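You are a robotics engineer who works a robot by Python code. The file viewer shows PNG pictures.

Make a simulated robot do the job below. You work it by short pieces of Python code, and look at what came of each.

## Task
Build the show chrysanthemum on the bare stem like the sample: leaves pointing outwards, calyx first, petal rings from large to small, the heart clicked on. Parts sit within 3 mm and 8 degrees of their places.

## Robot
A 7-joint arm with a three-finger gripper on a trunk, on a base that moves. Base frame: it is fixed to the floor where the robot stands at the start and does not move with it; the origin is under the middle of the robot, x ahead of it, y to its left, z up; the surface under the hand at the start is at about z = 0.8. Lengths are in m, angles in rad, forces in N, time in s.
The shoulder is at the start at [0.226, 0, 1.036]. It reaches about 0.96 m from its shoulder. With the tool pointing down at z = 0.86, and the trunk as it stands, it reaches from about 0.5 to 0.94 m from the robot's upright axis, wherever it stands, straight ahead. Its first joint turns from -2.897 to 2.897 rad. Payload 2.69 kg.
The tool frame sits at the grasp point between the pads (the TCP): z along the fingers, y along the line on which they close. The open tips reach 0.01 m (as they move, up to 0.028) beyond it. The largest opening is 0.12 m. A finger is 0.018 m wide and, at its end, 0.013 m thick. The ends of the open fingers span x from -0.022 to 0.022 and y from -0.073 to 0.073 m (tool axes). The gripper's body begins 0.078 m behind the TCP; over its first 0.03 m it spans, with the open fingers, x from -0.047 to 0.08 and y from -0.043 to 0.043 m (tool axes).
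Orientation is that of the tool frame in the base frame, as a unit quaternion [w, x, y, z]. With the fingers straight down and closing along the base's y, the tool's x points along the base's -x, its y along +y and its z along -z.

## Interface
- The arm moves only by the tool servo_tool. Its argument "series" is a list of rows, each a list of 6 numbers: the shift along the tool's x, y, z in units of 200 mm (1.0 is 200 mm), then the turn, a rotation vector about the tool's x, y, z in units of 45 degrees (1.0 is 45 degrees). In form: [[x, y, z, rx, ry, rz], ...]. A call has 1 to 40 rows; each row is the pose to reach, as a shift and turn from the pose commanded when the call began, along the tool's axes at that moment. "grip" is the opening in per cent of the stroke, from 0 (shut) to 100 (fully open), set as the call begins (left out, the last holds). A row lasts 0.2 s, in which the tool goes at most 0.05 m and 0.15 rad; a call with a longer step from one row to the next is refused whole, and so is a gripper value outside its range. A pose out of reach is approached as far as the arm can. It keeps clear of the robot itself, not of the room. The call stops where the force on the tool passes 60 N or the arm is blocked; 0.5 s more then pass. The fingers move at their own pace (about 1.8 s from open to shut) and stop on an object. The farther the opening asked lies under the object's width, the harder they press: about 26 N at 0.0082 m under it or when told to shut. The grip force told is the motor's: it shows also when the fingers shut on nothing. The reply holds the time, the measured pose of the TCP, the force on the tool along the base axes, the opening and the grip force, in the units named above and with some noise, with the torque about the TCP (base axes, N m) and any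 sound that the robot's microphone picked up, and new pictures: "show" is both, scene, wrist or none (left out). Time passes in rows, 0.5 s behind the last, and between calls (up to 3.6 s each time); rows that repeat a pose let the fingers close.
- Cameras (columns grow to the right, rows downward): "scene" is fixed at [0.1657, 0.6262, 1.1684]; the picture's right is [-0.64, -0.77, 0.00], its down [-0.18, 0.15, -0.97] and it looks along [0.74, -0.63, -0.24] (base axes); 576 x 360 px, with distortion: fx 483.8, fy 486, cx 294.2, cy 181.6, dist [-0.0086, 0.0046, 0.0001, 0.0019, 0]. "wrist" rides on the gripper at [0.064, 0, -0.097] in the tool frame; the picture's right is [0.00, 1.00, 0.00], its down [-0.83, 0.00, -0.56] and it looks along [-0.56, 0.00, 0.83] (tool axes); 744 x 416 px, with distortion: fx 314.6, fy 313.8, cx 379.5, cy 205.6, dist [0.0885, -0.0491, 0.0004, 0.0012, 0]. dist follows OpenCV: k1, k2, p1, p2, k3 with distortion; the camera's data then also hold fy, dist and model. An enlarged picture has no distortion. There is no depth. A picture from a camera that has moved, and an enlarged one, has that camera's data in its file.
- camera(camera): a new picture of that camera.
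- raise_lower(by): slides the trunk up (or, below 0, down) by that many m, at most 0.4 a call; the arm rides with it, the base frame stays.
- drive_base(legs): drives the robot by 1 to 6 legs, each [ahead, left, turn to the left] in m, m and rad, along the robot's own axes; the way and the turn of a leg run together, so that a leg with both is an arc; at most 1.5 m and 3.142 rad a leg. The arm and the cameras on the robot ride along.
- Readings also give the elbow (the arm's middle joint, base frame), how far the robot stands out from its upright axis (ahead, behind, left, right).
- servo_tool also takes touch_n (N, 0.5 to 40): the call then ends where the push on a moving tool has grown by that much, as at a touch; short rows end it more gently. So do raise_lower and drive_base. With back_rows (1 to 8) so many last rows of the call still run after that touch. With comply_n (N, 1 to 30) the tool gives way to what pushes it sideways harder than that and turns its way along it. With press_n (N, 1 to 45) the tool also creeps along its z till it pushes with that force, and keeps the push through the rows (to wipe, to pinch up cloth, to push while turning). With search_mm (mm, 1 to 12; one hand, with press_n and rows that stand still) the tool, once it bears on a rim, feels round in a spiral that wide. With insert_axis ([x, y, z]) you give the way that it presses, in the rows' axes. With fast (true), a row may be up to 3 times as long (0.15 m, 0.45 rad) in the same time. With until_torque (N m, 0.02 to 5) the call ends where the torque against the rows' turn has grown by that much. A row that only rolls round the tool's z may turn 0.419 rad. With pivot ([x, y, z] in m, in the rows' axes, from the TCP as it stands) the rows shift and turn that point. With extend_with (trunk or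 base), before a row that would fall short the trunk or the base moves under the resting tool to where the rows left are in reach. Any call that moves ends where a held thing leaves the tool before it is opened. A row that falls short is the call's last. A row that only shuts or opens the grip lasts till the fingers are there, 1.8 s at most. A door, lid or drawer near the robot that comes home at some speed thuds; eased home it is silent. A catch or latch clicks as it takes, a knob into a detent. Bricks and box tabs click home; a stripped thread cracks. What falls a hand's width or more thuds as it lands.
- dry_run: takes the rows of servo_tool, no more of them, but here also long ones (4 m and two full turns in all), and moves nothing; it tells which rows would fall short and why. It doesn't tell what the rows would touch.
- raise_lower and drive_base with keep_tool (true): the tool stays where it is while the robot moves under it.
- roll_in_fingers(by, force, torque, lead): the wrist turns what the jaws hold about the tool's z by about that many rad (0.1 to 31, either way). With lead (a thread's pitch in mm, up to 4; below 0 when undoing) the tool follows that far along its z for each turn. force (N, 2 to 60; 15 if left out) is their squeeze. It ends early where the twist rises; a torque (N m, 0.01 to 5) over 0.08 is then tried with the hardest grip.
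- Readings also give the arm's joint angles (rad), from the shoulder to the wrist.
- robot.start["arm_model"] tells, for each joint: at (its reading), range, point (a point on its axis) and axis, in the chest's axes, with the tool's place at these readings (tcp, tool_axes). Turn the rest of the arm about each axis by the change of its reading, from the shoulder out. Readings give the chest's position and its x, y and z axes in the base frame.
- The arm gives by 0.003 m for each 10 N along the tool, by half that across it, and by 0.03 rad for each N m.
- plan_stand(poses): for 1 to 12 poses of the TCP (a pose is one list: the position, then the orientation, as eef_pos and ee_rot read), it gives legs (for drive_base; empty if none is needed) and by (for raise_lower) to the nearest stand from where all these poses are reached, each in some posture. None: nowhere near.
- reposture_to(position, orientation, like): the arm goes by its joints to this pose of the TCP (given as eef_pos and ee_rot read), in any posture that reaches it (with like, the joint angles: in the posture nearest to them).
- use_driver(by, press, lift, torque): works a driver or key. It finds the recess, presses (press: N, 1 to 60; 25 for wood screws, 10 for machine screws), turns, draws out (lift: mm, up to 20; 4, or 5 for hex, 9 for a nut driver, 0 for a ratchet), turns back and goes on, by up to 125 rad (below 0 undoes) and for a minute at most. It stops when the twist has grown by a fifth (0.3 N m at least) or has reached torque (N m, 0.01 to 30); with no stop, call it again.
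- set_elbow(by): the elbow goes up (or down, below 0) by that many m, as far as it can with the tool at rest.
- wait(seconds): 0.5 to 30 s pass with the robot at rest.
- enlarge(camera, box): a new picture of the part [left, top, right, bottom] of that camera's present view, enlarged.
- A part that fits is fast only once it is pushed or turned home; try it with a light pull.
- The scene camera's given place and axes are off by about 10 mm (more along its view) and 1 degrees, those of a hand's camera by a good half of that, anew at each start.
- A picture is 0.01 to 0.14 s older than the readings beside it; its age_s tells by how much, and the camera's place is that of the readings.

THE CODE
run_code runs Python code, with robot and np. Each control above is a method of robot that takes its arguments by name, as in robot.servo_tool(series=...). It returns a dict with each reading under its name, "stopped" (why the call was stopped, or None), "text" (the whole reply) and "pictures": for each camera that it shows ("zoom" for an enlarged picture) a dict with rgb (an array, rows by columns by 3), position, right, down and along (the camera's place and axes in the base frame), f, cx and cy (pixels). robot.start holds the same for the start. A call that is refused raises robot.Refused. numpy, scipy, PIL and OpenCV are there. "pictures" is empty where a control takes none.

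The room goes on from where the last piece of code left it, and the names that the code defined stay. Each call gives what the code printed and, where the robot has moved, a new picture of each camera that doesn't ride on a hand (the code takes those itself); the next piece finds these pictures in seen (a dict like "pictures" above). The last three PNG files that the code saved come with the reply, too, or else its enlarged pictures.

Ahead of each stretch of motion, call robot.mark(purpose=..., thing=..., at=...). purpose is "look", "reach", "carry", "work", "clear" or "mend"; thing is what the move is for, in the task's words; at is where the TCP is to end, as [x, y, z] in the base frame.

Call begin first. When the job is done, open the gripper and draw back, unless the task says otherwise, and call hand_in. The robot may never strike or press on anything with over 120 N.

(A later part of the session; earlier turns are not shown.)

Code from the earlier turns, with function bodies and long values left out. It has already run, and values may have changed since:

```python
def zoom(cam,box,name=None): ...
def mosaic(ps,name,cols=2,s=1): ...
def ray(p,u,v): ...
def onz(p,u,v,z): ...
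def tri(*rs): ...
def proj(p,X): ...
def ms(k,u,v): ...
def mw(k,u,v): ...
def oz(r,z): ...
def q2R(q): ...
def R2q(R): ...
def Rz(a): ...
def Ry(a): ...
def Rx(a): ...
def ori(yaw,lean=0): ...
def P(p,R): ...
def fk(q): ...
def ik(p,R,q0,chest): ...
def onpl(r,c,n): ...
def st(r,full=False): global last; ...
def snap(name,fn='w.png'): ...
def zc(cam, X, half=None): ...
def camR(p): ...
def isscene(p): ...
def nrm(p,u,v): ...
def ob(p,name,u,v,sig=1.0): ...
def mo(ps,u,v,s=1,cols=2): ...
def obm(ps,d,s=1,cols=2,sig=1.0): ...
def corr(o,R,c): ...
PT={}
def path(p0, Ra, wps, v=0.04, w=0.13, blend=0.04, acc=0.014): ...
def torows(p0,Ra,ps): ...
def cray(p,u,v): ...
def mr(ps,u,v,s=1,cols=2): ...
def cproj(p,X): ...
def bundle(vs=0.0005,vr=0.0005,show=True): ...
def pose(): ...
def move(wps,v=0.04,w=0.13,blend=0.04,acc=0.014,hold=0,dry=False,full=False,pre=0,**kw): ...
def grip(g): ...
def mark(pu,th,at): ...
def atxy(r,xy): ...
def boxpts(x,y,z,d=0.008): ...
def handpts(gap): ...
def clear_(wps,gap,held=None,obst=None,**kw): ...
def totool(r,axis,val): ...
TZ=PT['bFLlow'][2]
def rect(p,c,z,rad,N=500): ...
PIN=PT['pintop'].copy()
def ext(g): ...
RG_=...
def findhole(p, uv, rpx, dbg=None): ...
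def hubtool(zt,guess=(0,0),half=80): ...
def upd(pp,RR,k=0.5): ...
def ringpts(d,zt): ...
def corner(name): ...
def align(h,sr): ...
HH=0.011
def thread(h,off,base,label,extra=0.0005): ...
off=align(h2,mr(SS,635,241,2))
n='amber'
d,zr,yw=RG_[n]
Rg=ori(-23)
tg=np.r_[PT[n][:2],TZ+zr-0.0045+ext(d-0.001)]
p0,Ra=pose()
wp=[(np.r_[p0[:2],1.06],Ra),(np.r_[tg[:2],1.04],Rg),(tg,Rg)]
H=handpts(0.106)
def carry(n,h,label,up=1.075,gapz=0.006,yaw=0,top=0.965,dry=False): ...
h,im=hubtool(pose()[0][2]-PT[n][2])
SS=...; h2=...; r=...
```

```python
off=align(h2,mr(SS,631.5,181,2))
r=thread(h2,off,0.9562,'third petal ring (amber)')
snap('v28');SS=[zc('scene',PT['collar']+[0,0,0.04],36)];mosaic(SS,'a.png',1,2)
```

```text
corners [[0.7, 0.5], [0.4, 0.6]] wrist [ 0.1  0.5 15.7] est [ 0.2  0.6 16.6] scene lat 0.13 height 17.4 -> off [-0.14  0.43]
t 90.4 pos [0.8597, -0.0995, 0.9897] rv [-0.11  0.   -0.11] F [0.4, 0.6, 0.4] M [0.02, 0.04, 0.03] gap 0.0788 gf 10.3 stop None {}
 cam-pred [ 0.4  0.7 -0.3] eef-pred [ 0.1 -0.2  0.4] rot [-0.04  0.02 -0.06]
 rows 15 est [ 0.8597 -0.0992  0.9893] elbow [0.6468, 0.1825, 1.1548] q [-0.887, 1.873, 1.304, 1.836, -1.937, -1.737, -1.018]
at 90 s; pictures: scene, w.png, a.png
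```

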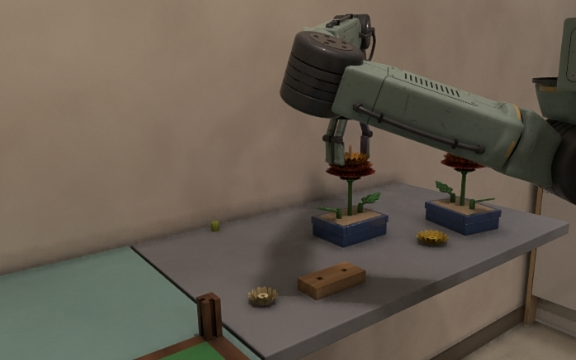

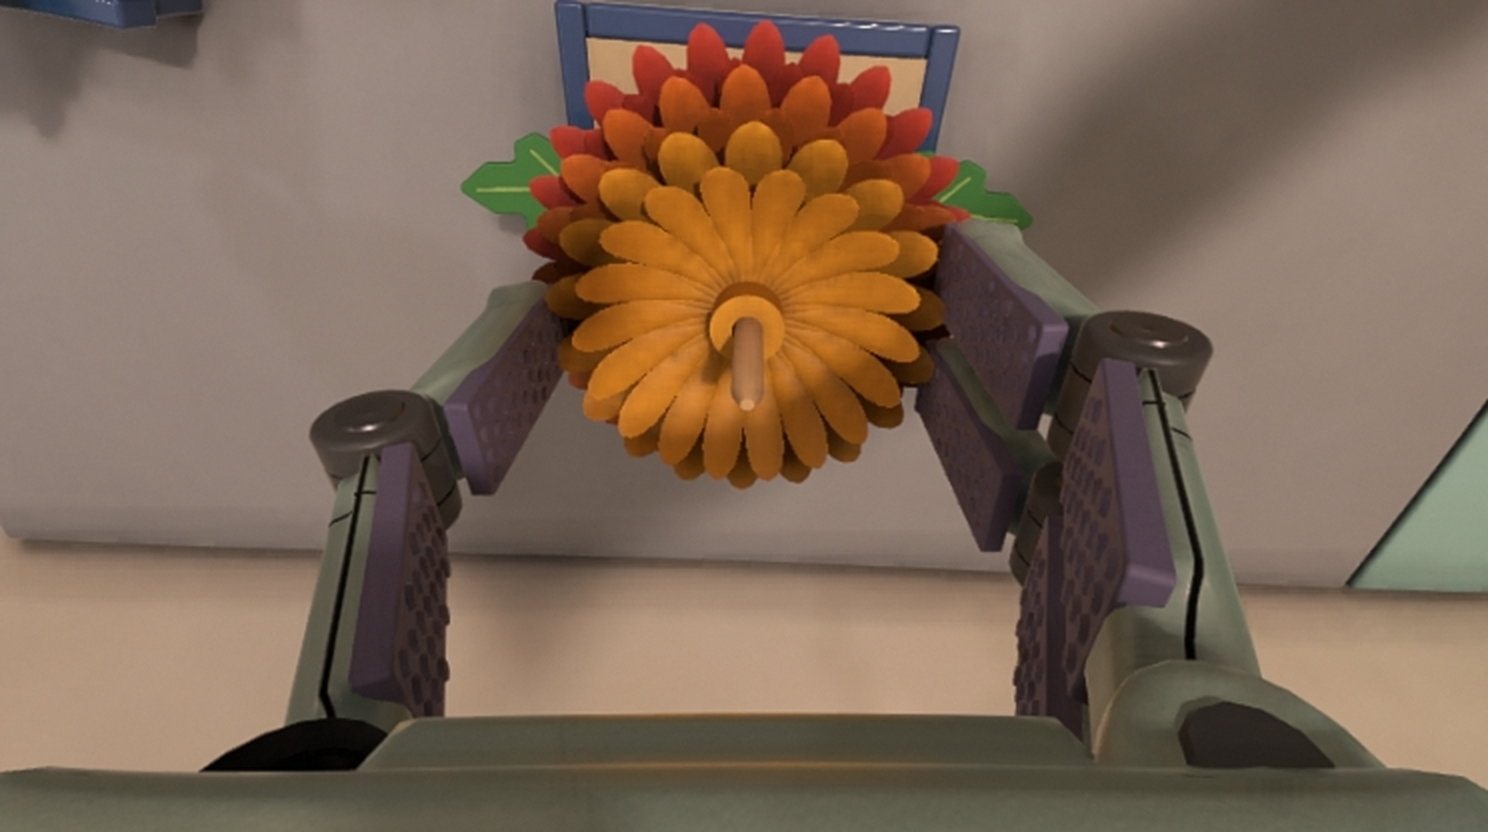

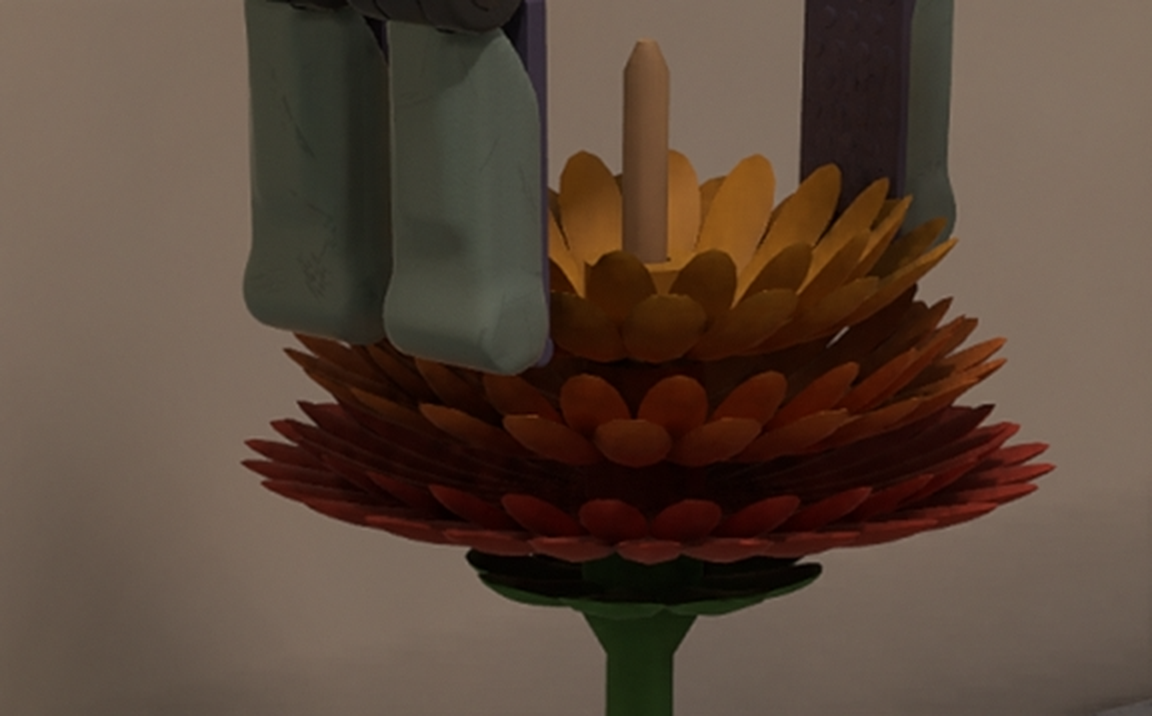

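```python
print('hub top',atxy(mr(SS,644,259,2),PIN))
p0,Ra=pose()
mark('clear','third petal ring (amber)',p0);grip(76)
n='yellow';d,zr,yw=RG_[n];Rg=ori(-11.5);tg=np.r_[PT[n][:2],TZ+zr-0.0045+ext(d-0.001)];print(tg)
p0,Ra=pose()
wp=[(np.r_[p0[:2],1.07],Ra),(np.r_[tg[:2],1.05],Rg),(tg,Rg)]
def flclear(wp,gap,top,**kw):
    H=handpts(gap);p0,Ra=pose()
    o=[round(float(np.hypot(np.maximum(np.linalg.norm((H@B_.T+a_)[:,:2]-PIN[:2],axis=1)-0.054,0),np.maximum((H@B_.T+a_)[:,2]-top,0)).min()),3) for a_,B_ in path(p0,Ra,wp,**kw)];print(o);return o
o=flclear(wp,0.092,0.975,blend=[0.04,0.08],acc=0.008);assert min(o[3:])>0.02
clear_(wp,0.092,blend=[0.04,0.08],acc=0.008);move(wp,dry=True)
mark('reach','fourth petal ring (yellow)',tg)
r=move(wp,blend=[0.04,0.08],acc=0.008)
h,im=hubtool(pose()[0][2]-PT[n][2]);snap('v29')
```

```text
hub top [ 0.859  -0.0995  0.9691]
t 91.2 pos [0.8598, -0.0997, 0.9912] rv [-0.11  0.   -0.11] F [0.0, 0.6, -0.8] M [-0.02, -0.01, -0.02] gap 0.0911 gf 0.0 stop None {}
 cam-pred [-0.2 -1.5  1.5] eef-pred [ 0.1 -0.5  1.9] rot [-0.08 -0.   -0.01]
[ 0.7111 -0.1924  0.8352]
[0.0, 0.003, 0.023, 0.05, 0.063, 0.059, 0.054, 0.053, 0.057, 0.063, 0.063, 0.056, 0.055, 0.055, 0.055, 0.055]
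clearance {'pin': (np.float64(0.038), 0), 'sam': (np.float64(0.031), 10), 'samtop': (np.float64(0.051), 10)} of 16
14 every row is in reach
t 94.9 pos [0.7096, -0.1934, 0.8355] rv [ -0.11   0.   -11.25] F [0.1, -0.1, -0.3] M [-0.01, -0.02, -0.03] gap 0.0911 gf 0.1 stop None {}
 cam-pred [-1.1 -1.4 -0. ] eef-pred [-1.5 -1.   0.3] rot [-0.15  0.04  0.24]
 rows 16 est [ 0.7105 -0.193   0.8352] elbow [0.6811, 0.1671, 1.0993] q [-0.784, 1.738, 1.527, 2.377, -1.717, -1.478, -1.395]
hub tool mm [-1.66  1.75 26.09] ell [384.3 223.   35.1  31.8] r mm 3.32
at 95 s; pictures: scene, w.png
```

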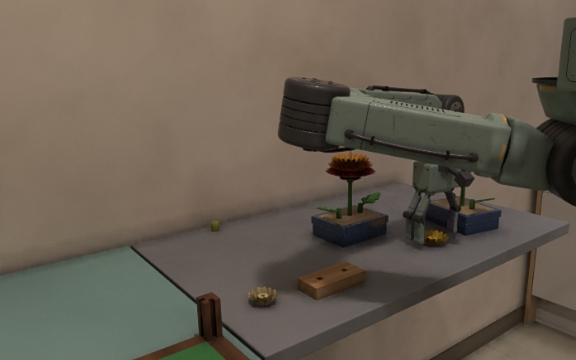

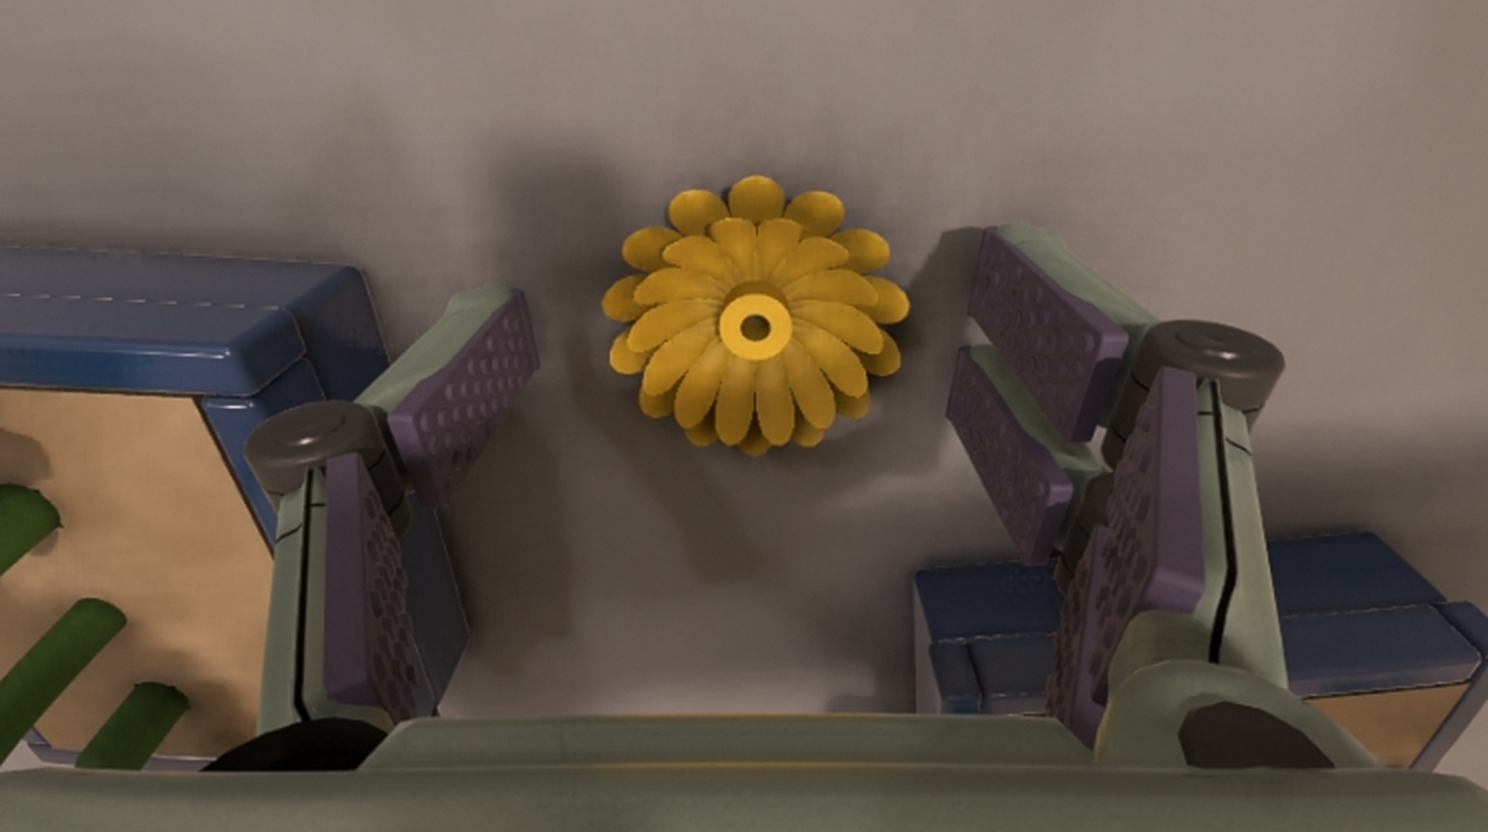

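```python
p0,Ra=pose()
r=move([(p0+Ra@[h[0],h[1],0],None)],grip=48,hold=4)
h,im=hubtool(pose()[0][2]-PT[n][2]);snap('v30','b.png')
if r['gripper_force']>6 and np.linalg.norm(h[:2])<0.003:
    r=carry(n,h,'fourth petal ring (yellow)',1.085,top=0.975)
    h2,im=hubtool(h[2],h);SS=[zc('scene',PIN+[0,0,-0.004],36)];mosaic(SS,'a.png',1,2)
snap('v31')
```

```text
t 96.2 pos [0.7115, -0.192, 0.8358] rv [ -0.11   0.   -11.25] F [0.6, -0.4, 0.2] M [0.01, 0.0, 0.0] gap 0.0645 gf 15.4 stop None {}
  > mean force: [-0.25, 0.01, 0.07]
 cam-pred [-0.5  0.   1.3] eef-pred [-0.9 -0.4  0.6] rot [-0.08  0.03  0.22]
 rows 5 est [ 0.7121 -0.1917  0.8357] elbow [0.6797, 0.1693, 1.0956] q [-0.787, 1.737, 1.527, 2.372, -1.717, -1.48, -1.384]
hub tool mm [ 0.63  0.33 26.54] ell [369.3 201.1  35.1  32.3] r mm 3.35
clearance {'pin': (np.float64(0.004), 15), 'sam': (np.float64(0.043), 0), 'samtop': (np.float64(0.063), 0), 'fl': (np.float64(0.029), 15)} of 16
t 99.9 pos [0.8593, -0.101, 1.04] rv [ 0.23 -0.11 -0.34] F [-0.4, 0.2, -0.2] M [0.01, 0.03, 0.03] gap 0.0645 gf 15.7 stop None {}
 cam-pred [ 1.3 -1.  -1.4] eef-pred [-0.3 -1.1 -1.7] rot [ 0.24 -0.08 -0.34]
 rows 17 est [ 0.8598 -0.1004  1.0409] elbow [0.6527, 0.1717, 1.1616] q [-0.846, 1.892, 1.201, 1.749, -1.965, -1.859, -1.014]
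hub tool mm [ 0.61  0.33 26.54] ell [369.4 208.4  35.4  32.3] r mm 3.35
at 100 s; pictures: scene, b.png, a.png, w.png
```

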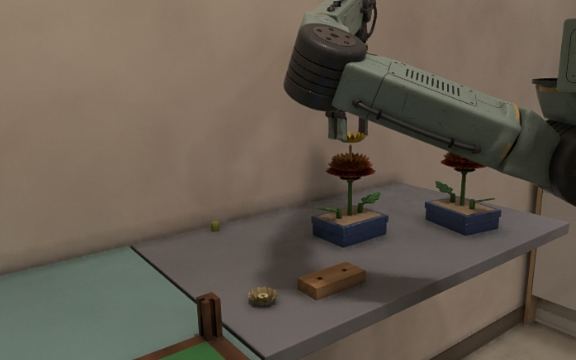

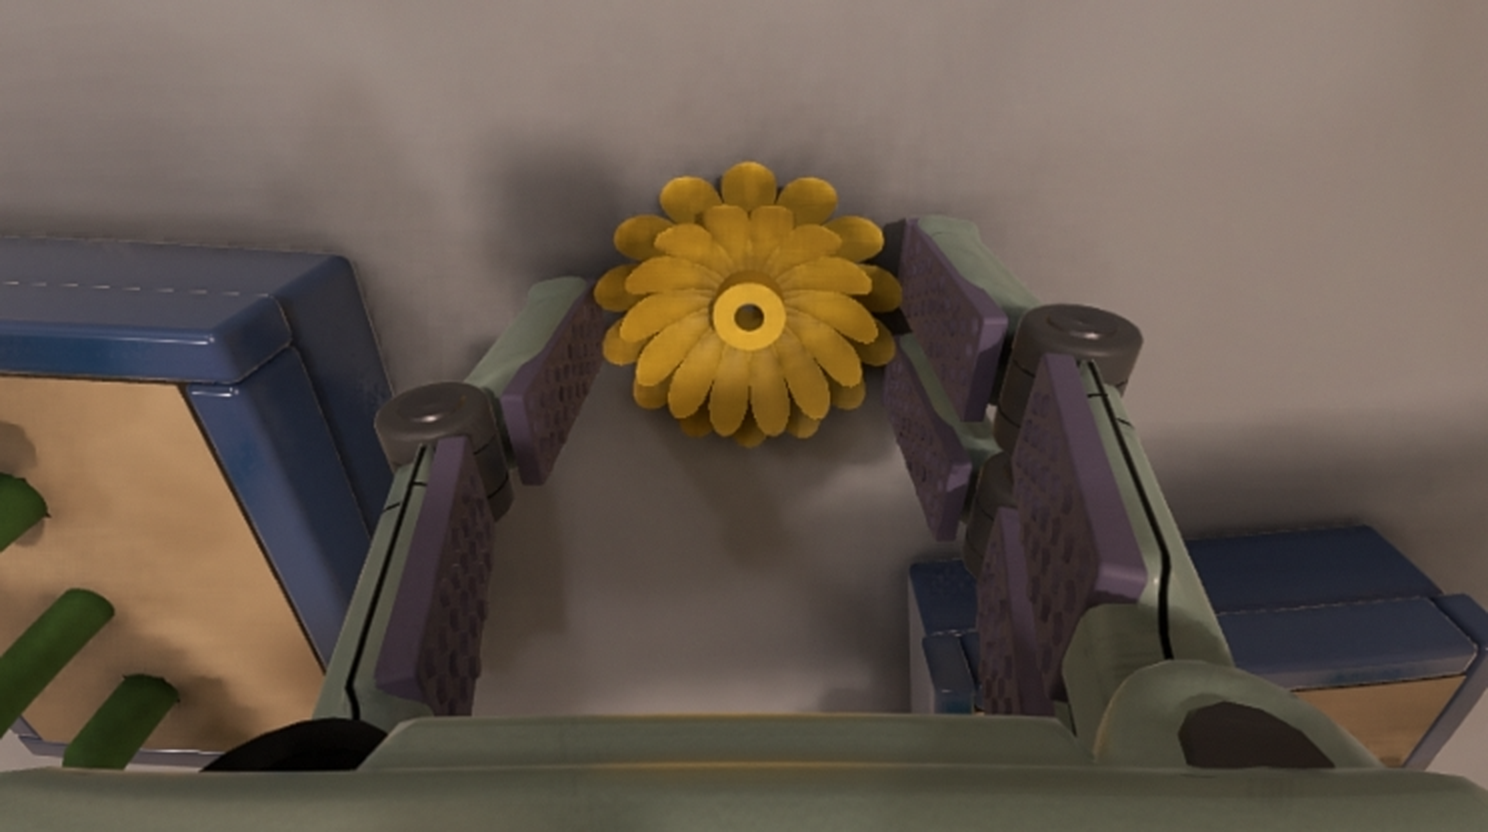

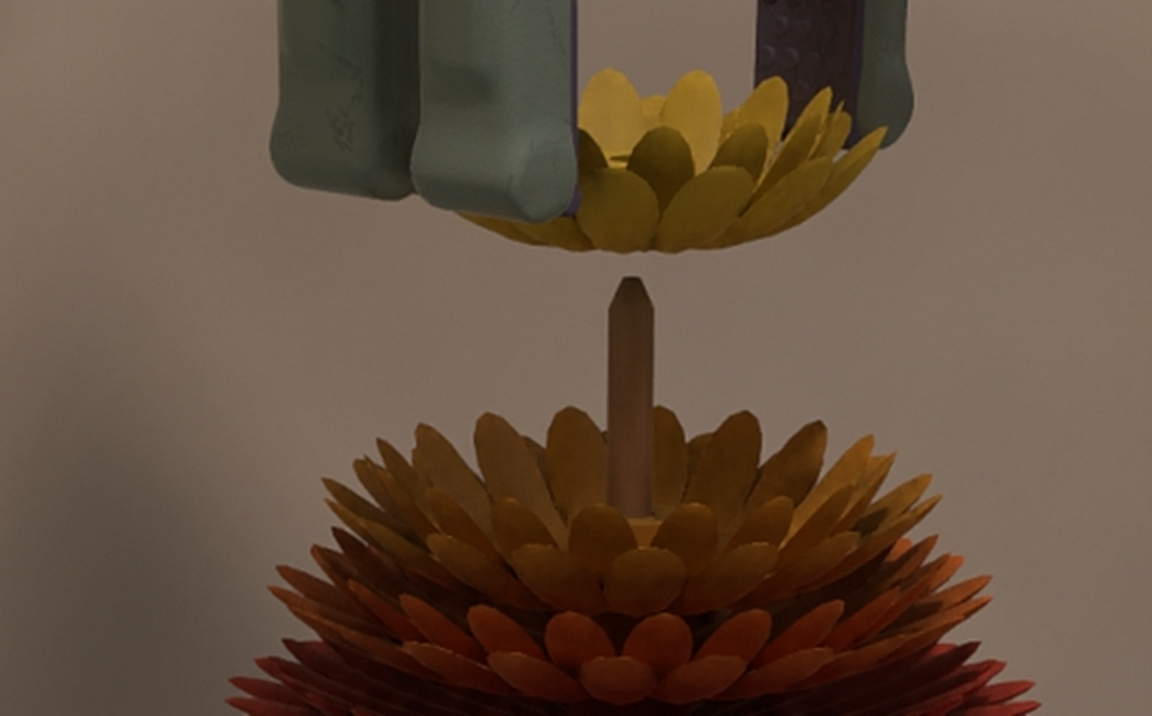

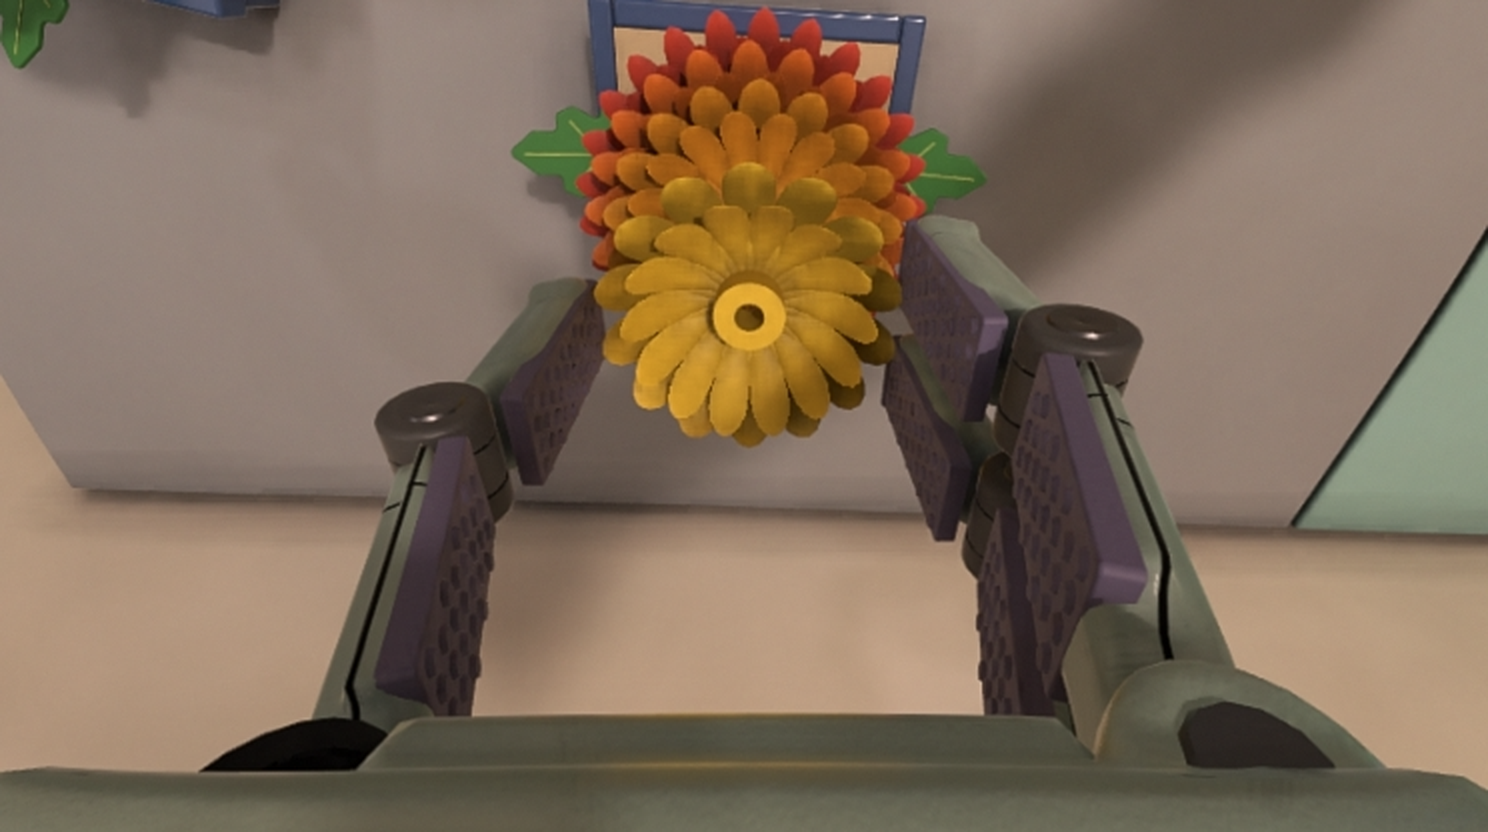

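```python
print('amber hub top',atxy(mr(SS,629,514,2),PIN))
off=align(h2,mr(SS,636,158,2))
r=thread(h2,off,0.9672,'fourth petal ring (yellow)')
snap('v32');SS=[zc('scene',PT['collar']+[0,0,0.045],36)];mosaic(SS,'a.png',1,2)
```

```text
amber hub top [ 0.8589 -0.0996  0.9669]
corners [[1.0, -0.1], [0.7, -0.0]] wrist [ 0.4 -0.8 15.6] est [ 0.3 -0.5 16.2] scene lat -0.45 height 16.1 -> off [ 0.16 -0.78]
t 102.8 pos [0.8589, -0.099, 1.0051] rv [0.   0.11 0.11] F [-1.5, -1.5, -0.5] M [-0.07, 0.07, -0.01] gap 0.0645 gf 15.2 stop None {}
 cam-pred [0.3 1.3 0.4] eef-pred [-1.2  0.6 -0.1] rot [-0.07  0.12  0.23]
 rows 13 est [ 0.8598 -0.0991  1.0053] elbow [0.6512, 0.1796, 1.1462] q [-0.866, 1.845, 1.246, 1.81, -1.923, -1.808, -1.031]
at 103 s; pictures: scene, w.png, a.png
```

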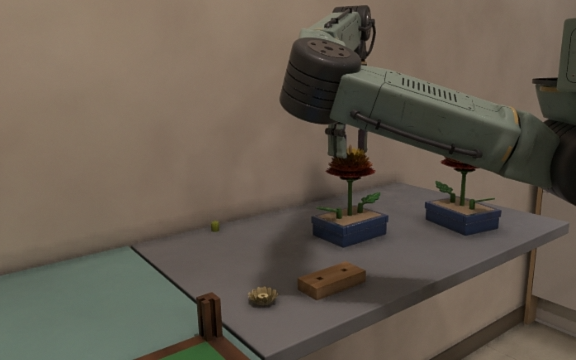

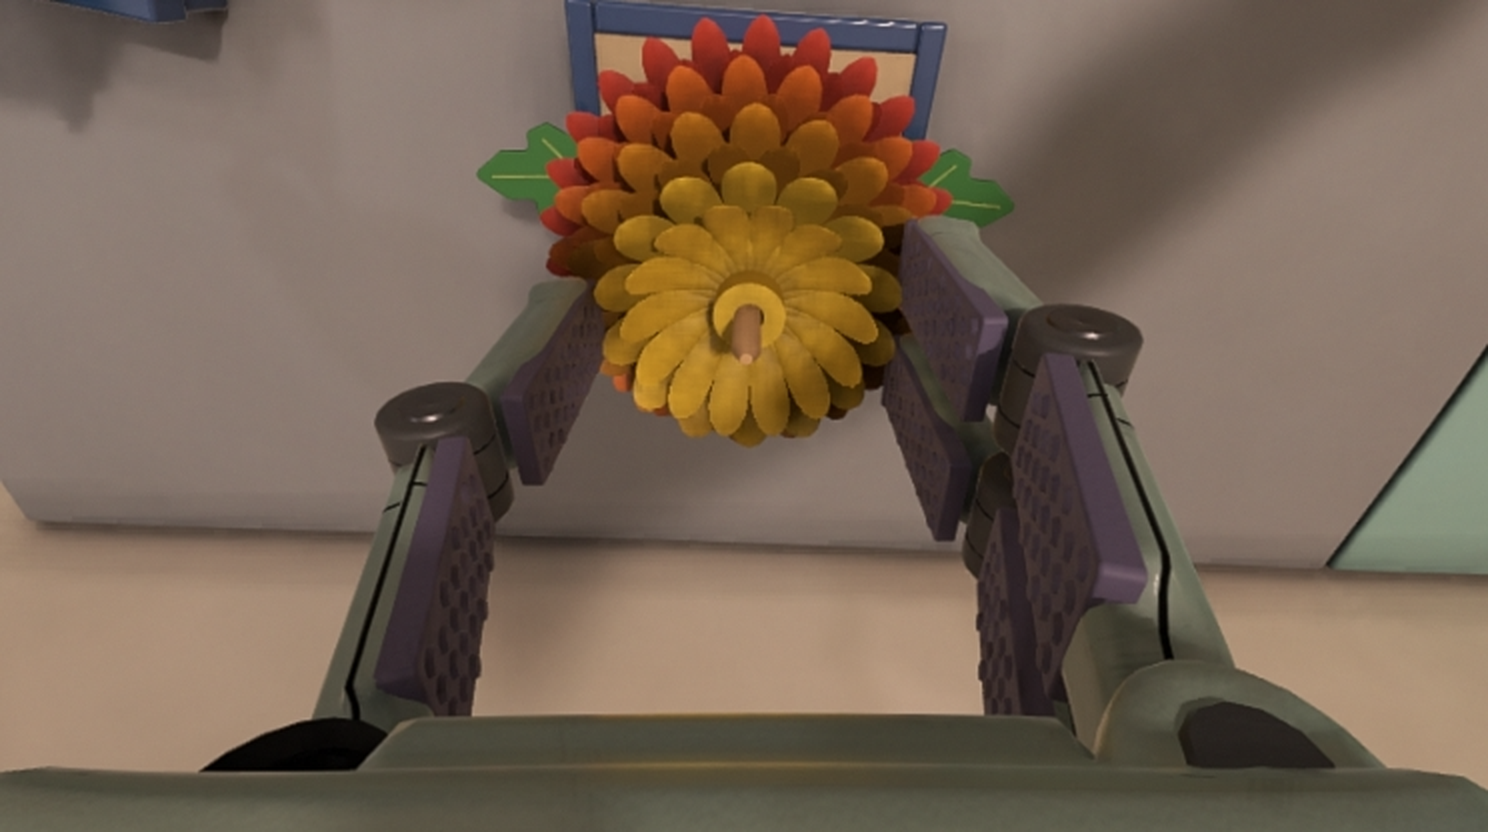

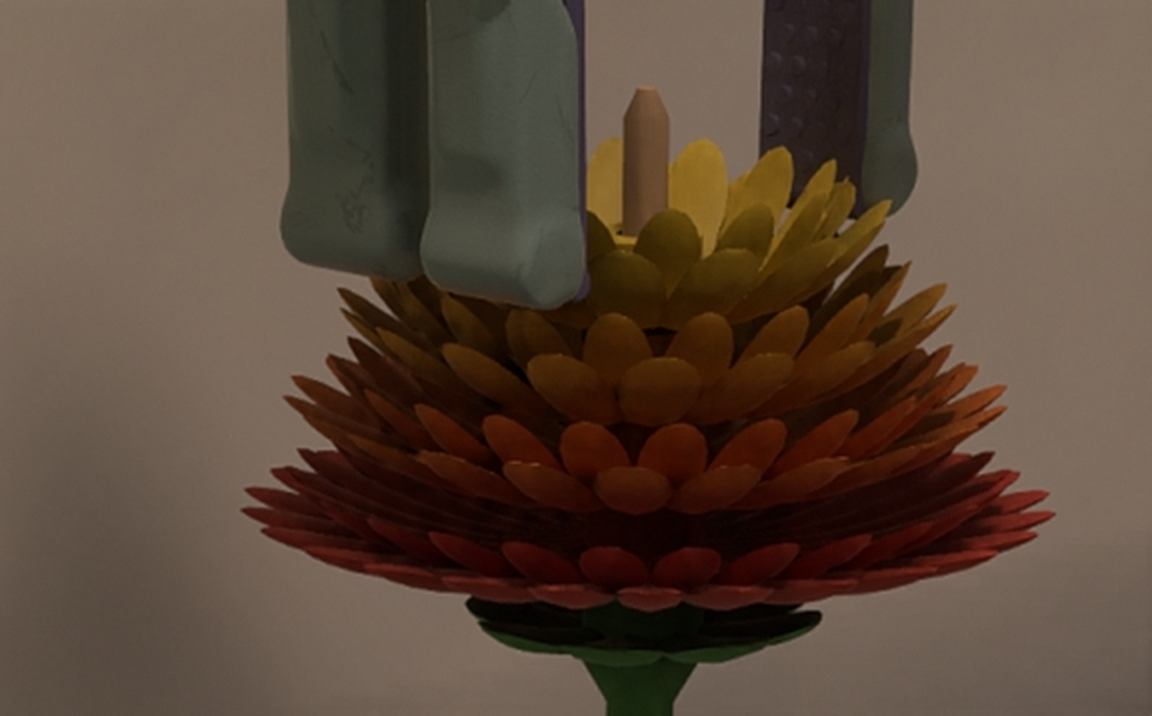

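```python
p0,Ra=pose()
mark('clear','fourth petal ring (yellow)',p0);grip(62)
n='cream';d,zr,yw=RG_[n];Rg=ori(-4.5);tg=np.r_[PT[n][:2],TZ+zr-0.0048+ext(d-0.001)];print(tg)
p0,Ra=pose()
wp=[(np.r_[p0[:2],1.075],Ra),(np.r_[tg[:2],0.99],Rg),(tg,Rg)]
o=flclear(wp,0.075,0.987,blend=[0.04,0.08],acc=0.008);assert min(o[3:])>0.02
clear_(wp,0.075,blend=[0.04,0.08],acc=0.008);move(wp,dry=True)
mark('reach','smallest petal ring (cream)',tg)
r=move(wp,blend=[0.04,0.08],acc=0.008)
h,im=hubtool(pose()[0][2]-PT[n][2]);snap('v33')
```

```text
t 103.3 pos [0.8594, -0.098, 1.0049] rv [0.   0.23 0.23] F [0.2, 0.2, -0.8] M [0.01, 0.0, 0.0] gap 0.0742 gf 0.0 stop None {}
 cam-pred [-1.4  0.5  0.6] eef-pred [-0.4  1.1 -0.4] rot [-0.07  0.14  0.22]
[0.7389 0.2249 0.8359]
[0.0, 0.007, 0.027, 0.05, 0.049, 0.04, 0.032, 0.05, 0.083, 0.119, 0.156, 0.191, 0.219, 0.232, 0.232, 0.232, 0.232, 0.232, 0.232]
clearance {'pin': (np.float64(0.029), 0), 'sam': (np.float64(0.162), 0), 'samtop': (np.float64(0.181), 0)} of 19
17 every row is in reach
t 107.6 pos [0.7388, 0.2254, 0.835] rv [-0.11 -0.34 -4.47] F [1.1, 0.3, -0.1] M [0.02, 0.01, 0.0] gap 0.0742 gf 0.1 stop None {}
 cam-pred [1.  0.6 0.5] eef-pred [-0.1  0.5 -0.9] rot [-0.09 -0.31  0.05]
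 rows 19 est [0.7391 0.2252 0.8358] elbow [0.3866, 0.3029, 1.0552] q [-1.724, 1.618, 1.508, 2.033, -1.639, -1.6, -0.232]
hub tool mm [-0.31 -0.04 26.62] ell [365.5 209.8  35.1  32.1] r mm 3.35
at 108 s; pictures: scene, w.png
```

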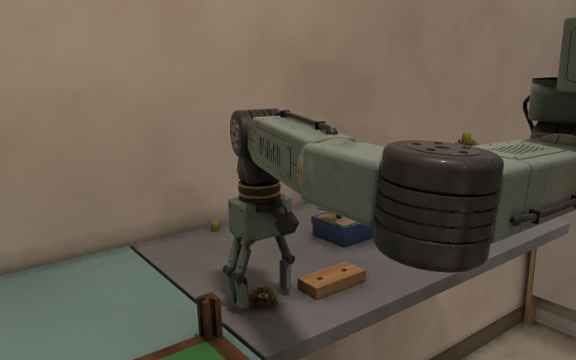

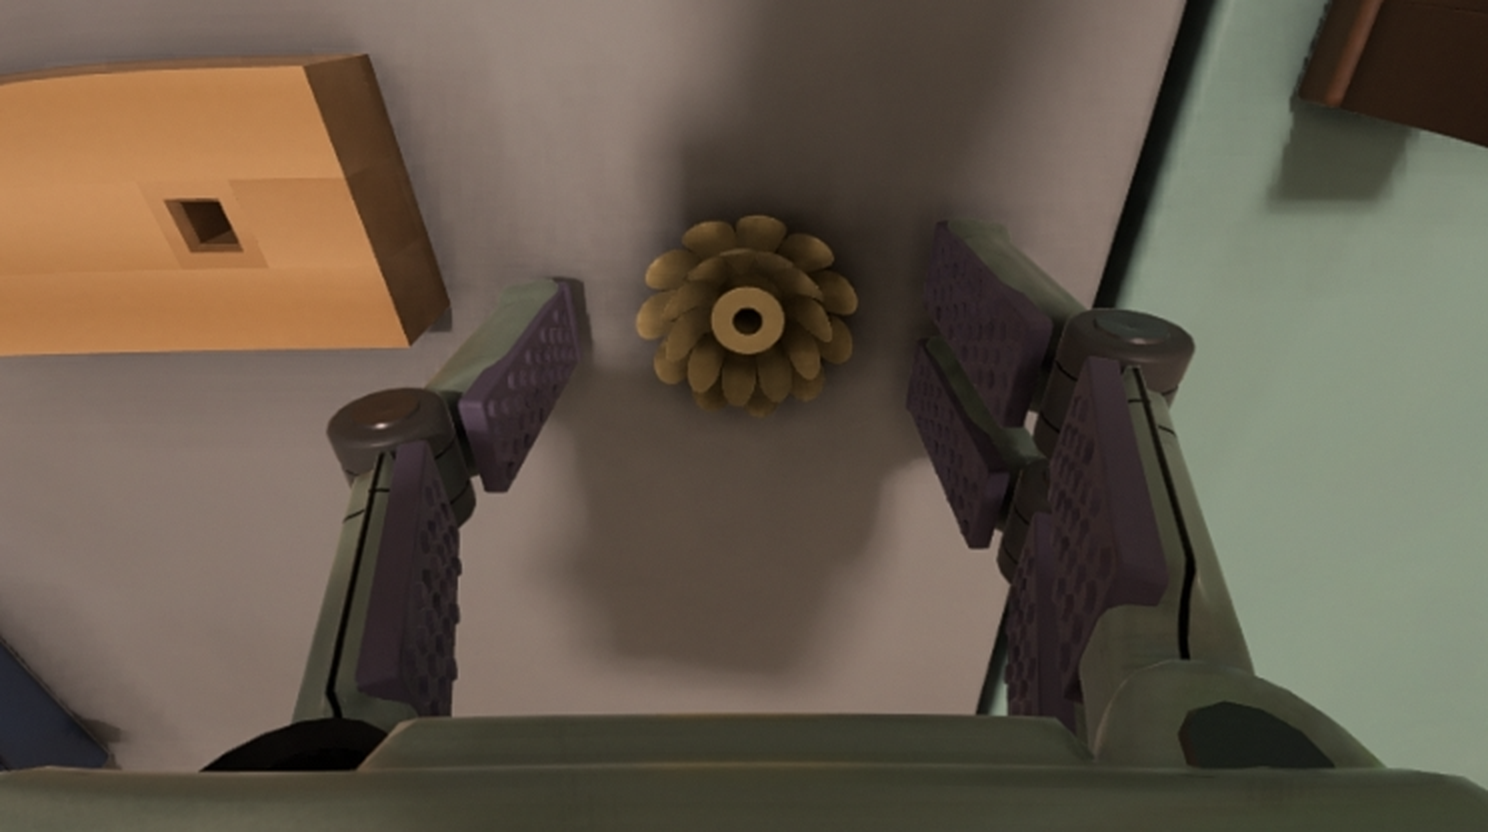

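```python
r=grip(34.5)
h,im=hubtool(pose()[0][2]-PT[n][2]);mosaic([zc('wrist',(375,160),110)],'b.png',1)
if r['gripper_force']>6 and np.linalg.norm(h[:2])<0.003:
    r=carry(n,h,'smallest petal ring (cream)',1.08,top=0.987)
    h2,im=hubtool(h[2],h);SS=[zc('scene',PIN+[0,0,-0.004],36)];mosaic(SS,'a.png',1,2)
snap('v35')
```

```text
t 108.8 pos [0.7388, 0.2254, 0.8351] rv [-0.11 -0.34 -4.47] F [0.1, -0.1, 0.1] M [-0.01, 0.03, -0.03] gap 0.0459 gf 10.2 stop None {}
 cam-pred [0.8 0.2 0.6] eef-pred [-0.3  0.2 -0.7] rot [-0.06 -0.22  0.03]
hub tool mm [-0.37  0.46 26.61] ell [370.7 210.4  35.   32. ] r mm 3.34
clearance {'pin': (np.float64(0.004), 19), 'sam': (np.float64(0.179), 19), 'samtop': (np.float64(0.191), 19), 'fl': (np.float64(0.017), 19)} of 20
t 113.2 pos [0.8581, -0.101, 1.0412] rv [ 0.   -0.23  0.11] F [-1.0, -0.2, -0.5] M [-0.02, 0.02, -0.02] gap 0.0459 gf 10.5 stop None {}
 cam-pred [-0.6 -0.9 -0. ] eef-pred [-0.5 -1.  -0.6] rot [ 0.06 -0.19  0.15]
 rows 21 est [ 0.8583 -0.1005  1.0416] elbow [0.6366, 0.173, 1.1877] q [-0.883, 1.976, 1.262, 1.758, -2.032, -1.775, -0.986]
hub tool mm [-0.38  0.46 26.61] ell [370.8 208.3  35.5  32.1] r mm 3.37
at 113 s; pictures: scene, b.png, a.png, w.png
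```

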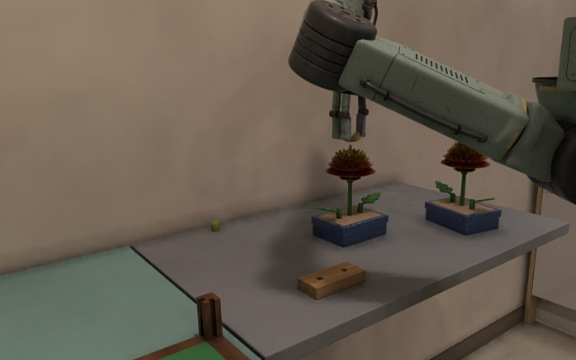

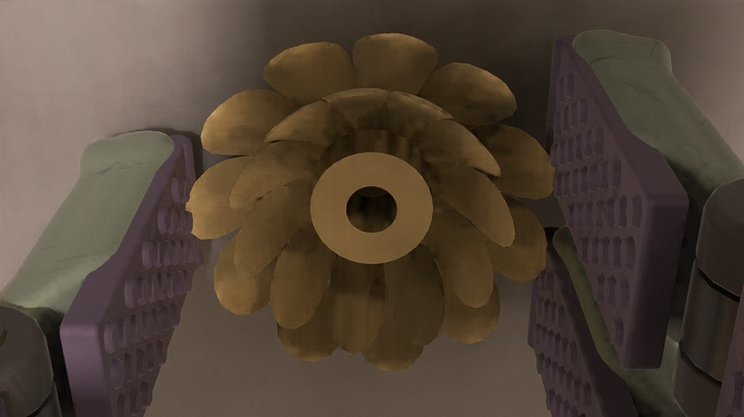

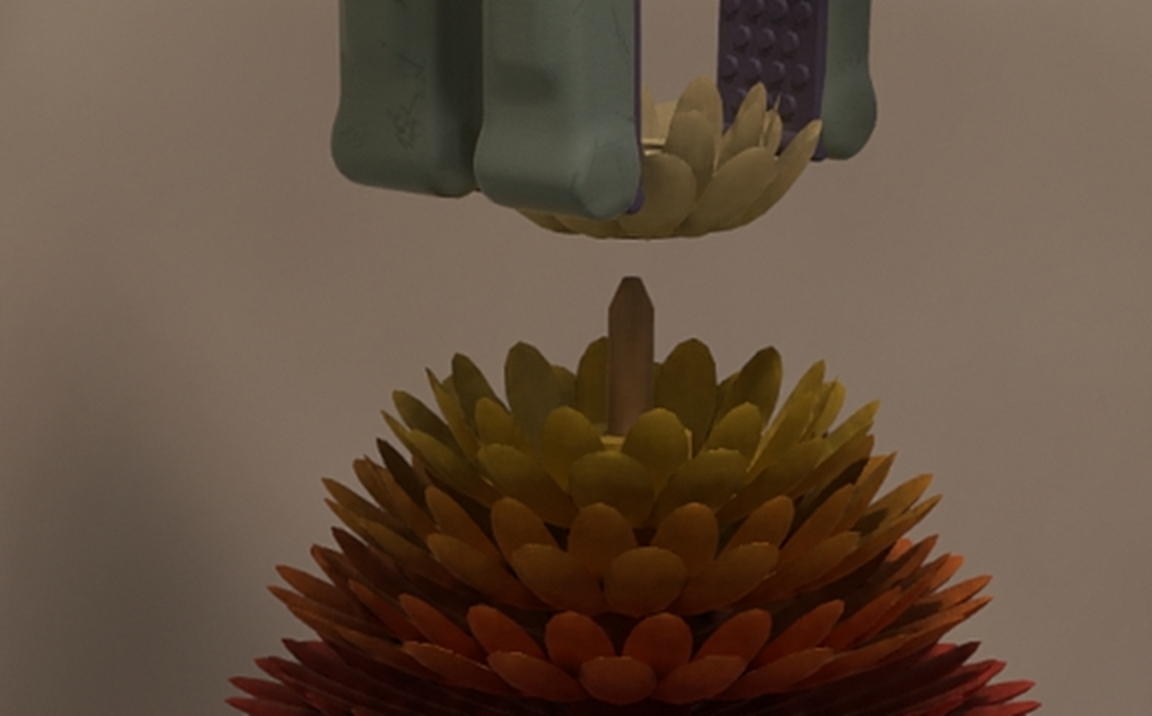

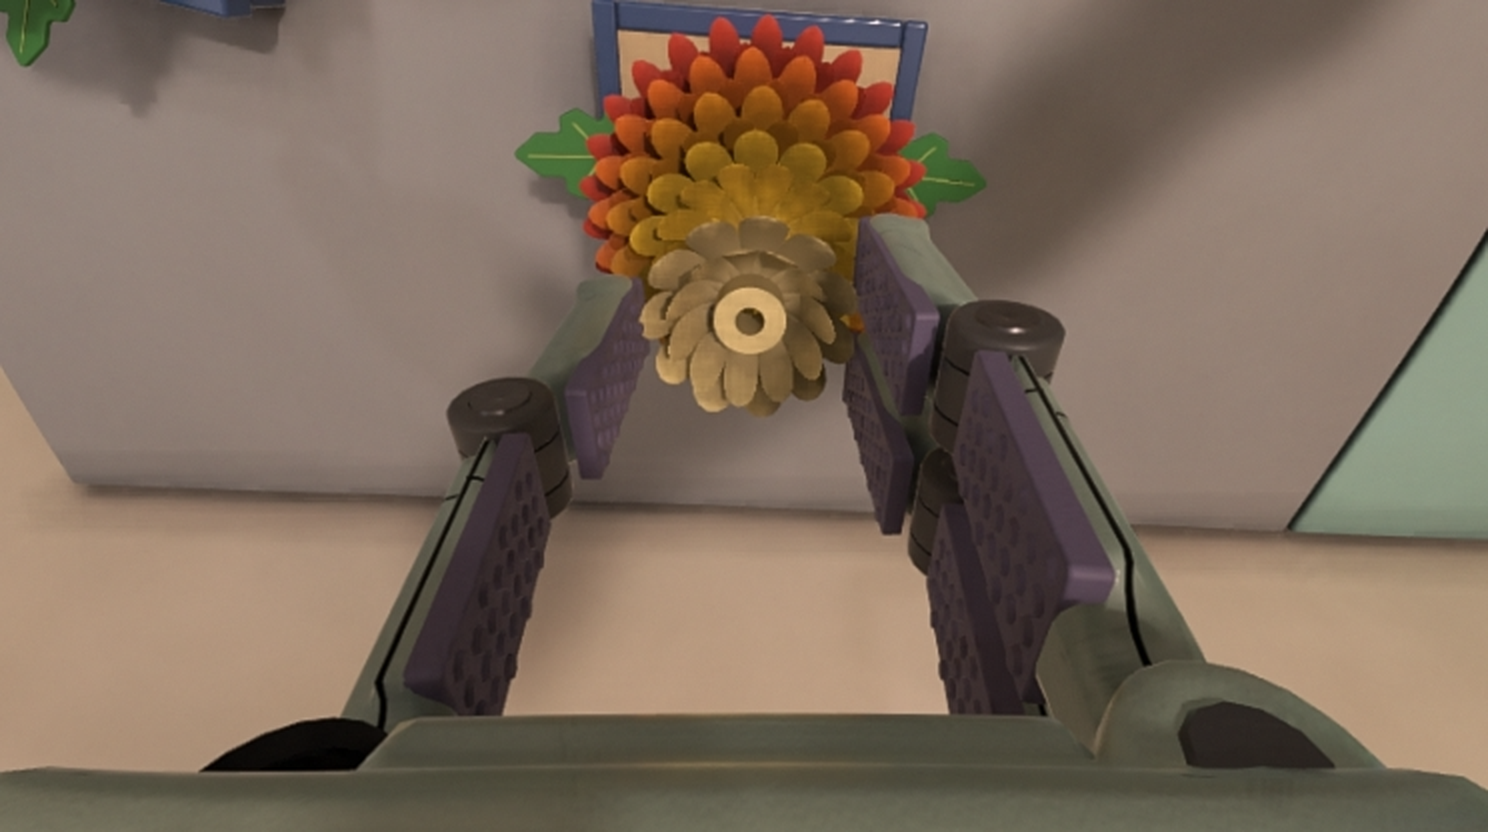

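```python
print('yellow hub top',atxy(mr(SS,630,433,2),PIN))
off=align(h2,mr(SS,639,145,2))
p0,Ra=pose();zend=0.978+HH+h2[2]+0.0003;q=p0[:2]-off
assert np.linalg.norm(off)<0.002
mark('carry','smallest petal ring (cream)',np.r_[q,zend])
r=move([(np.r_[q,p0[2]-0.002],None),(np.r_[q,zend],None)],v=0.005,acc=0.0012,blend=0.001,touch_n=7,hold=1)
snap('v36');SS=[zc('scene',PT['collar']+[0,0,0.055],36)];mosaic(SS,'a.png',1,2)
V36=[zc('wrist',PIN,70),zc('wrist',PT['heart'],62)];mosaic(V36,'b.png')
```

```text
yellow hub top [ 0.8589 -0.0996  0.9777]
corners [[-0.2, 0.3], [-0.3, 0.2]] wrist [-0.3 -1.1 17. ] est [-0.3 -0.4 16.8] scene lat -0.82 height 17.8 -> off [-0.29 -0.89]
t 115.6 pos [0.8589, -0.099, 1.0165] rv [ 0.   -0.23  0.11] F [-0.9, -0.2, 3.8] M [-0.03, -0.03, -0.04] gap 0.0459 gf 10.4 stop None {}
 cam-pred [-0.5  0.1  1.2] eef-pred [0.3 0.6 0.6] rot [-0.02 -0.13  0.11]
 rows 11 est [ 0.8586 -0.0994  1.0164] elbow [0.6369, 0.1797, 1.1782] q [-0.894, 1.951, 1.295, 1.796, -2.005, -1.733, -0.991]
at 116 s; pictures: scene, w.png, a.png, b.png
```

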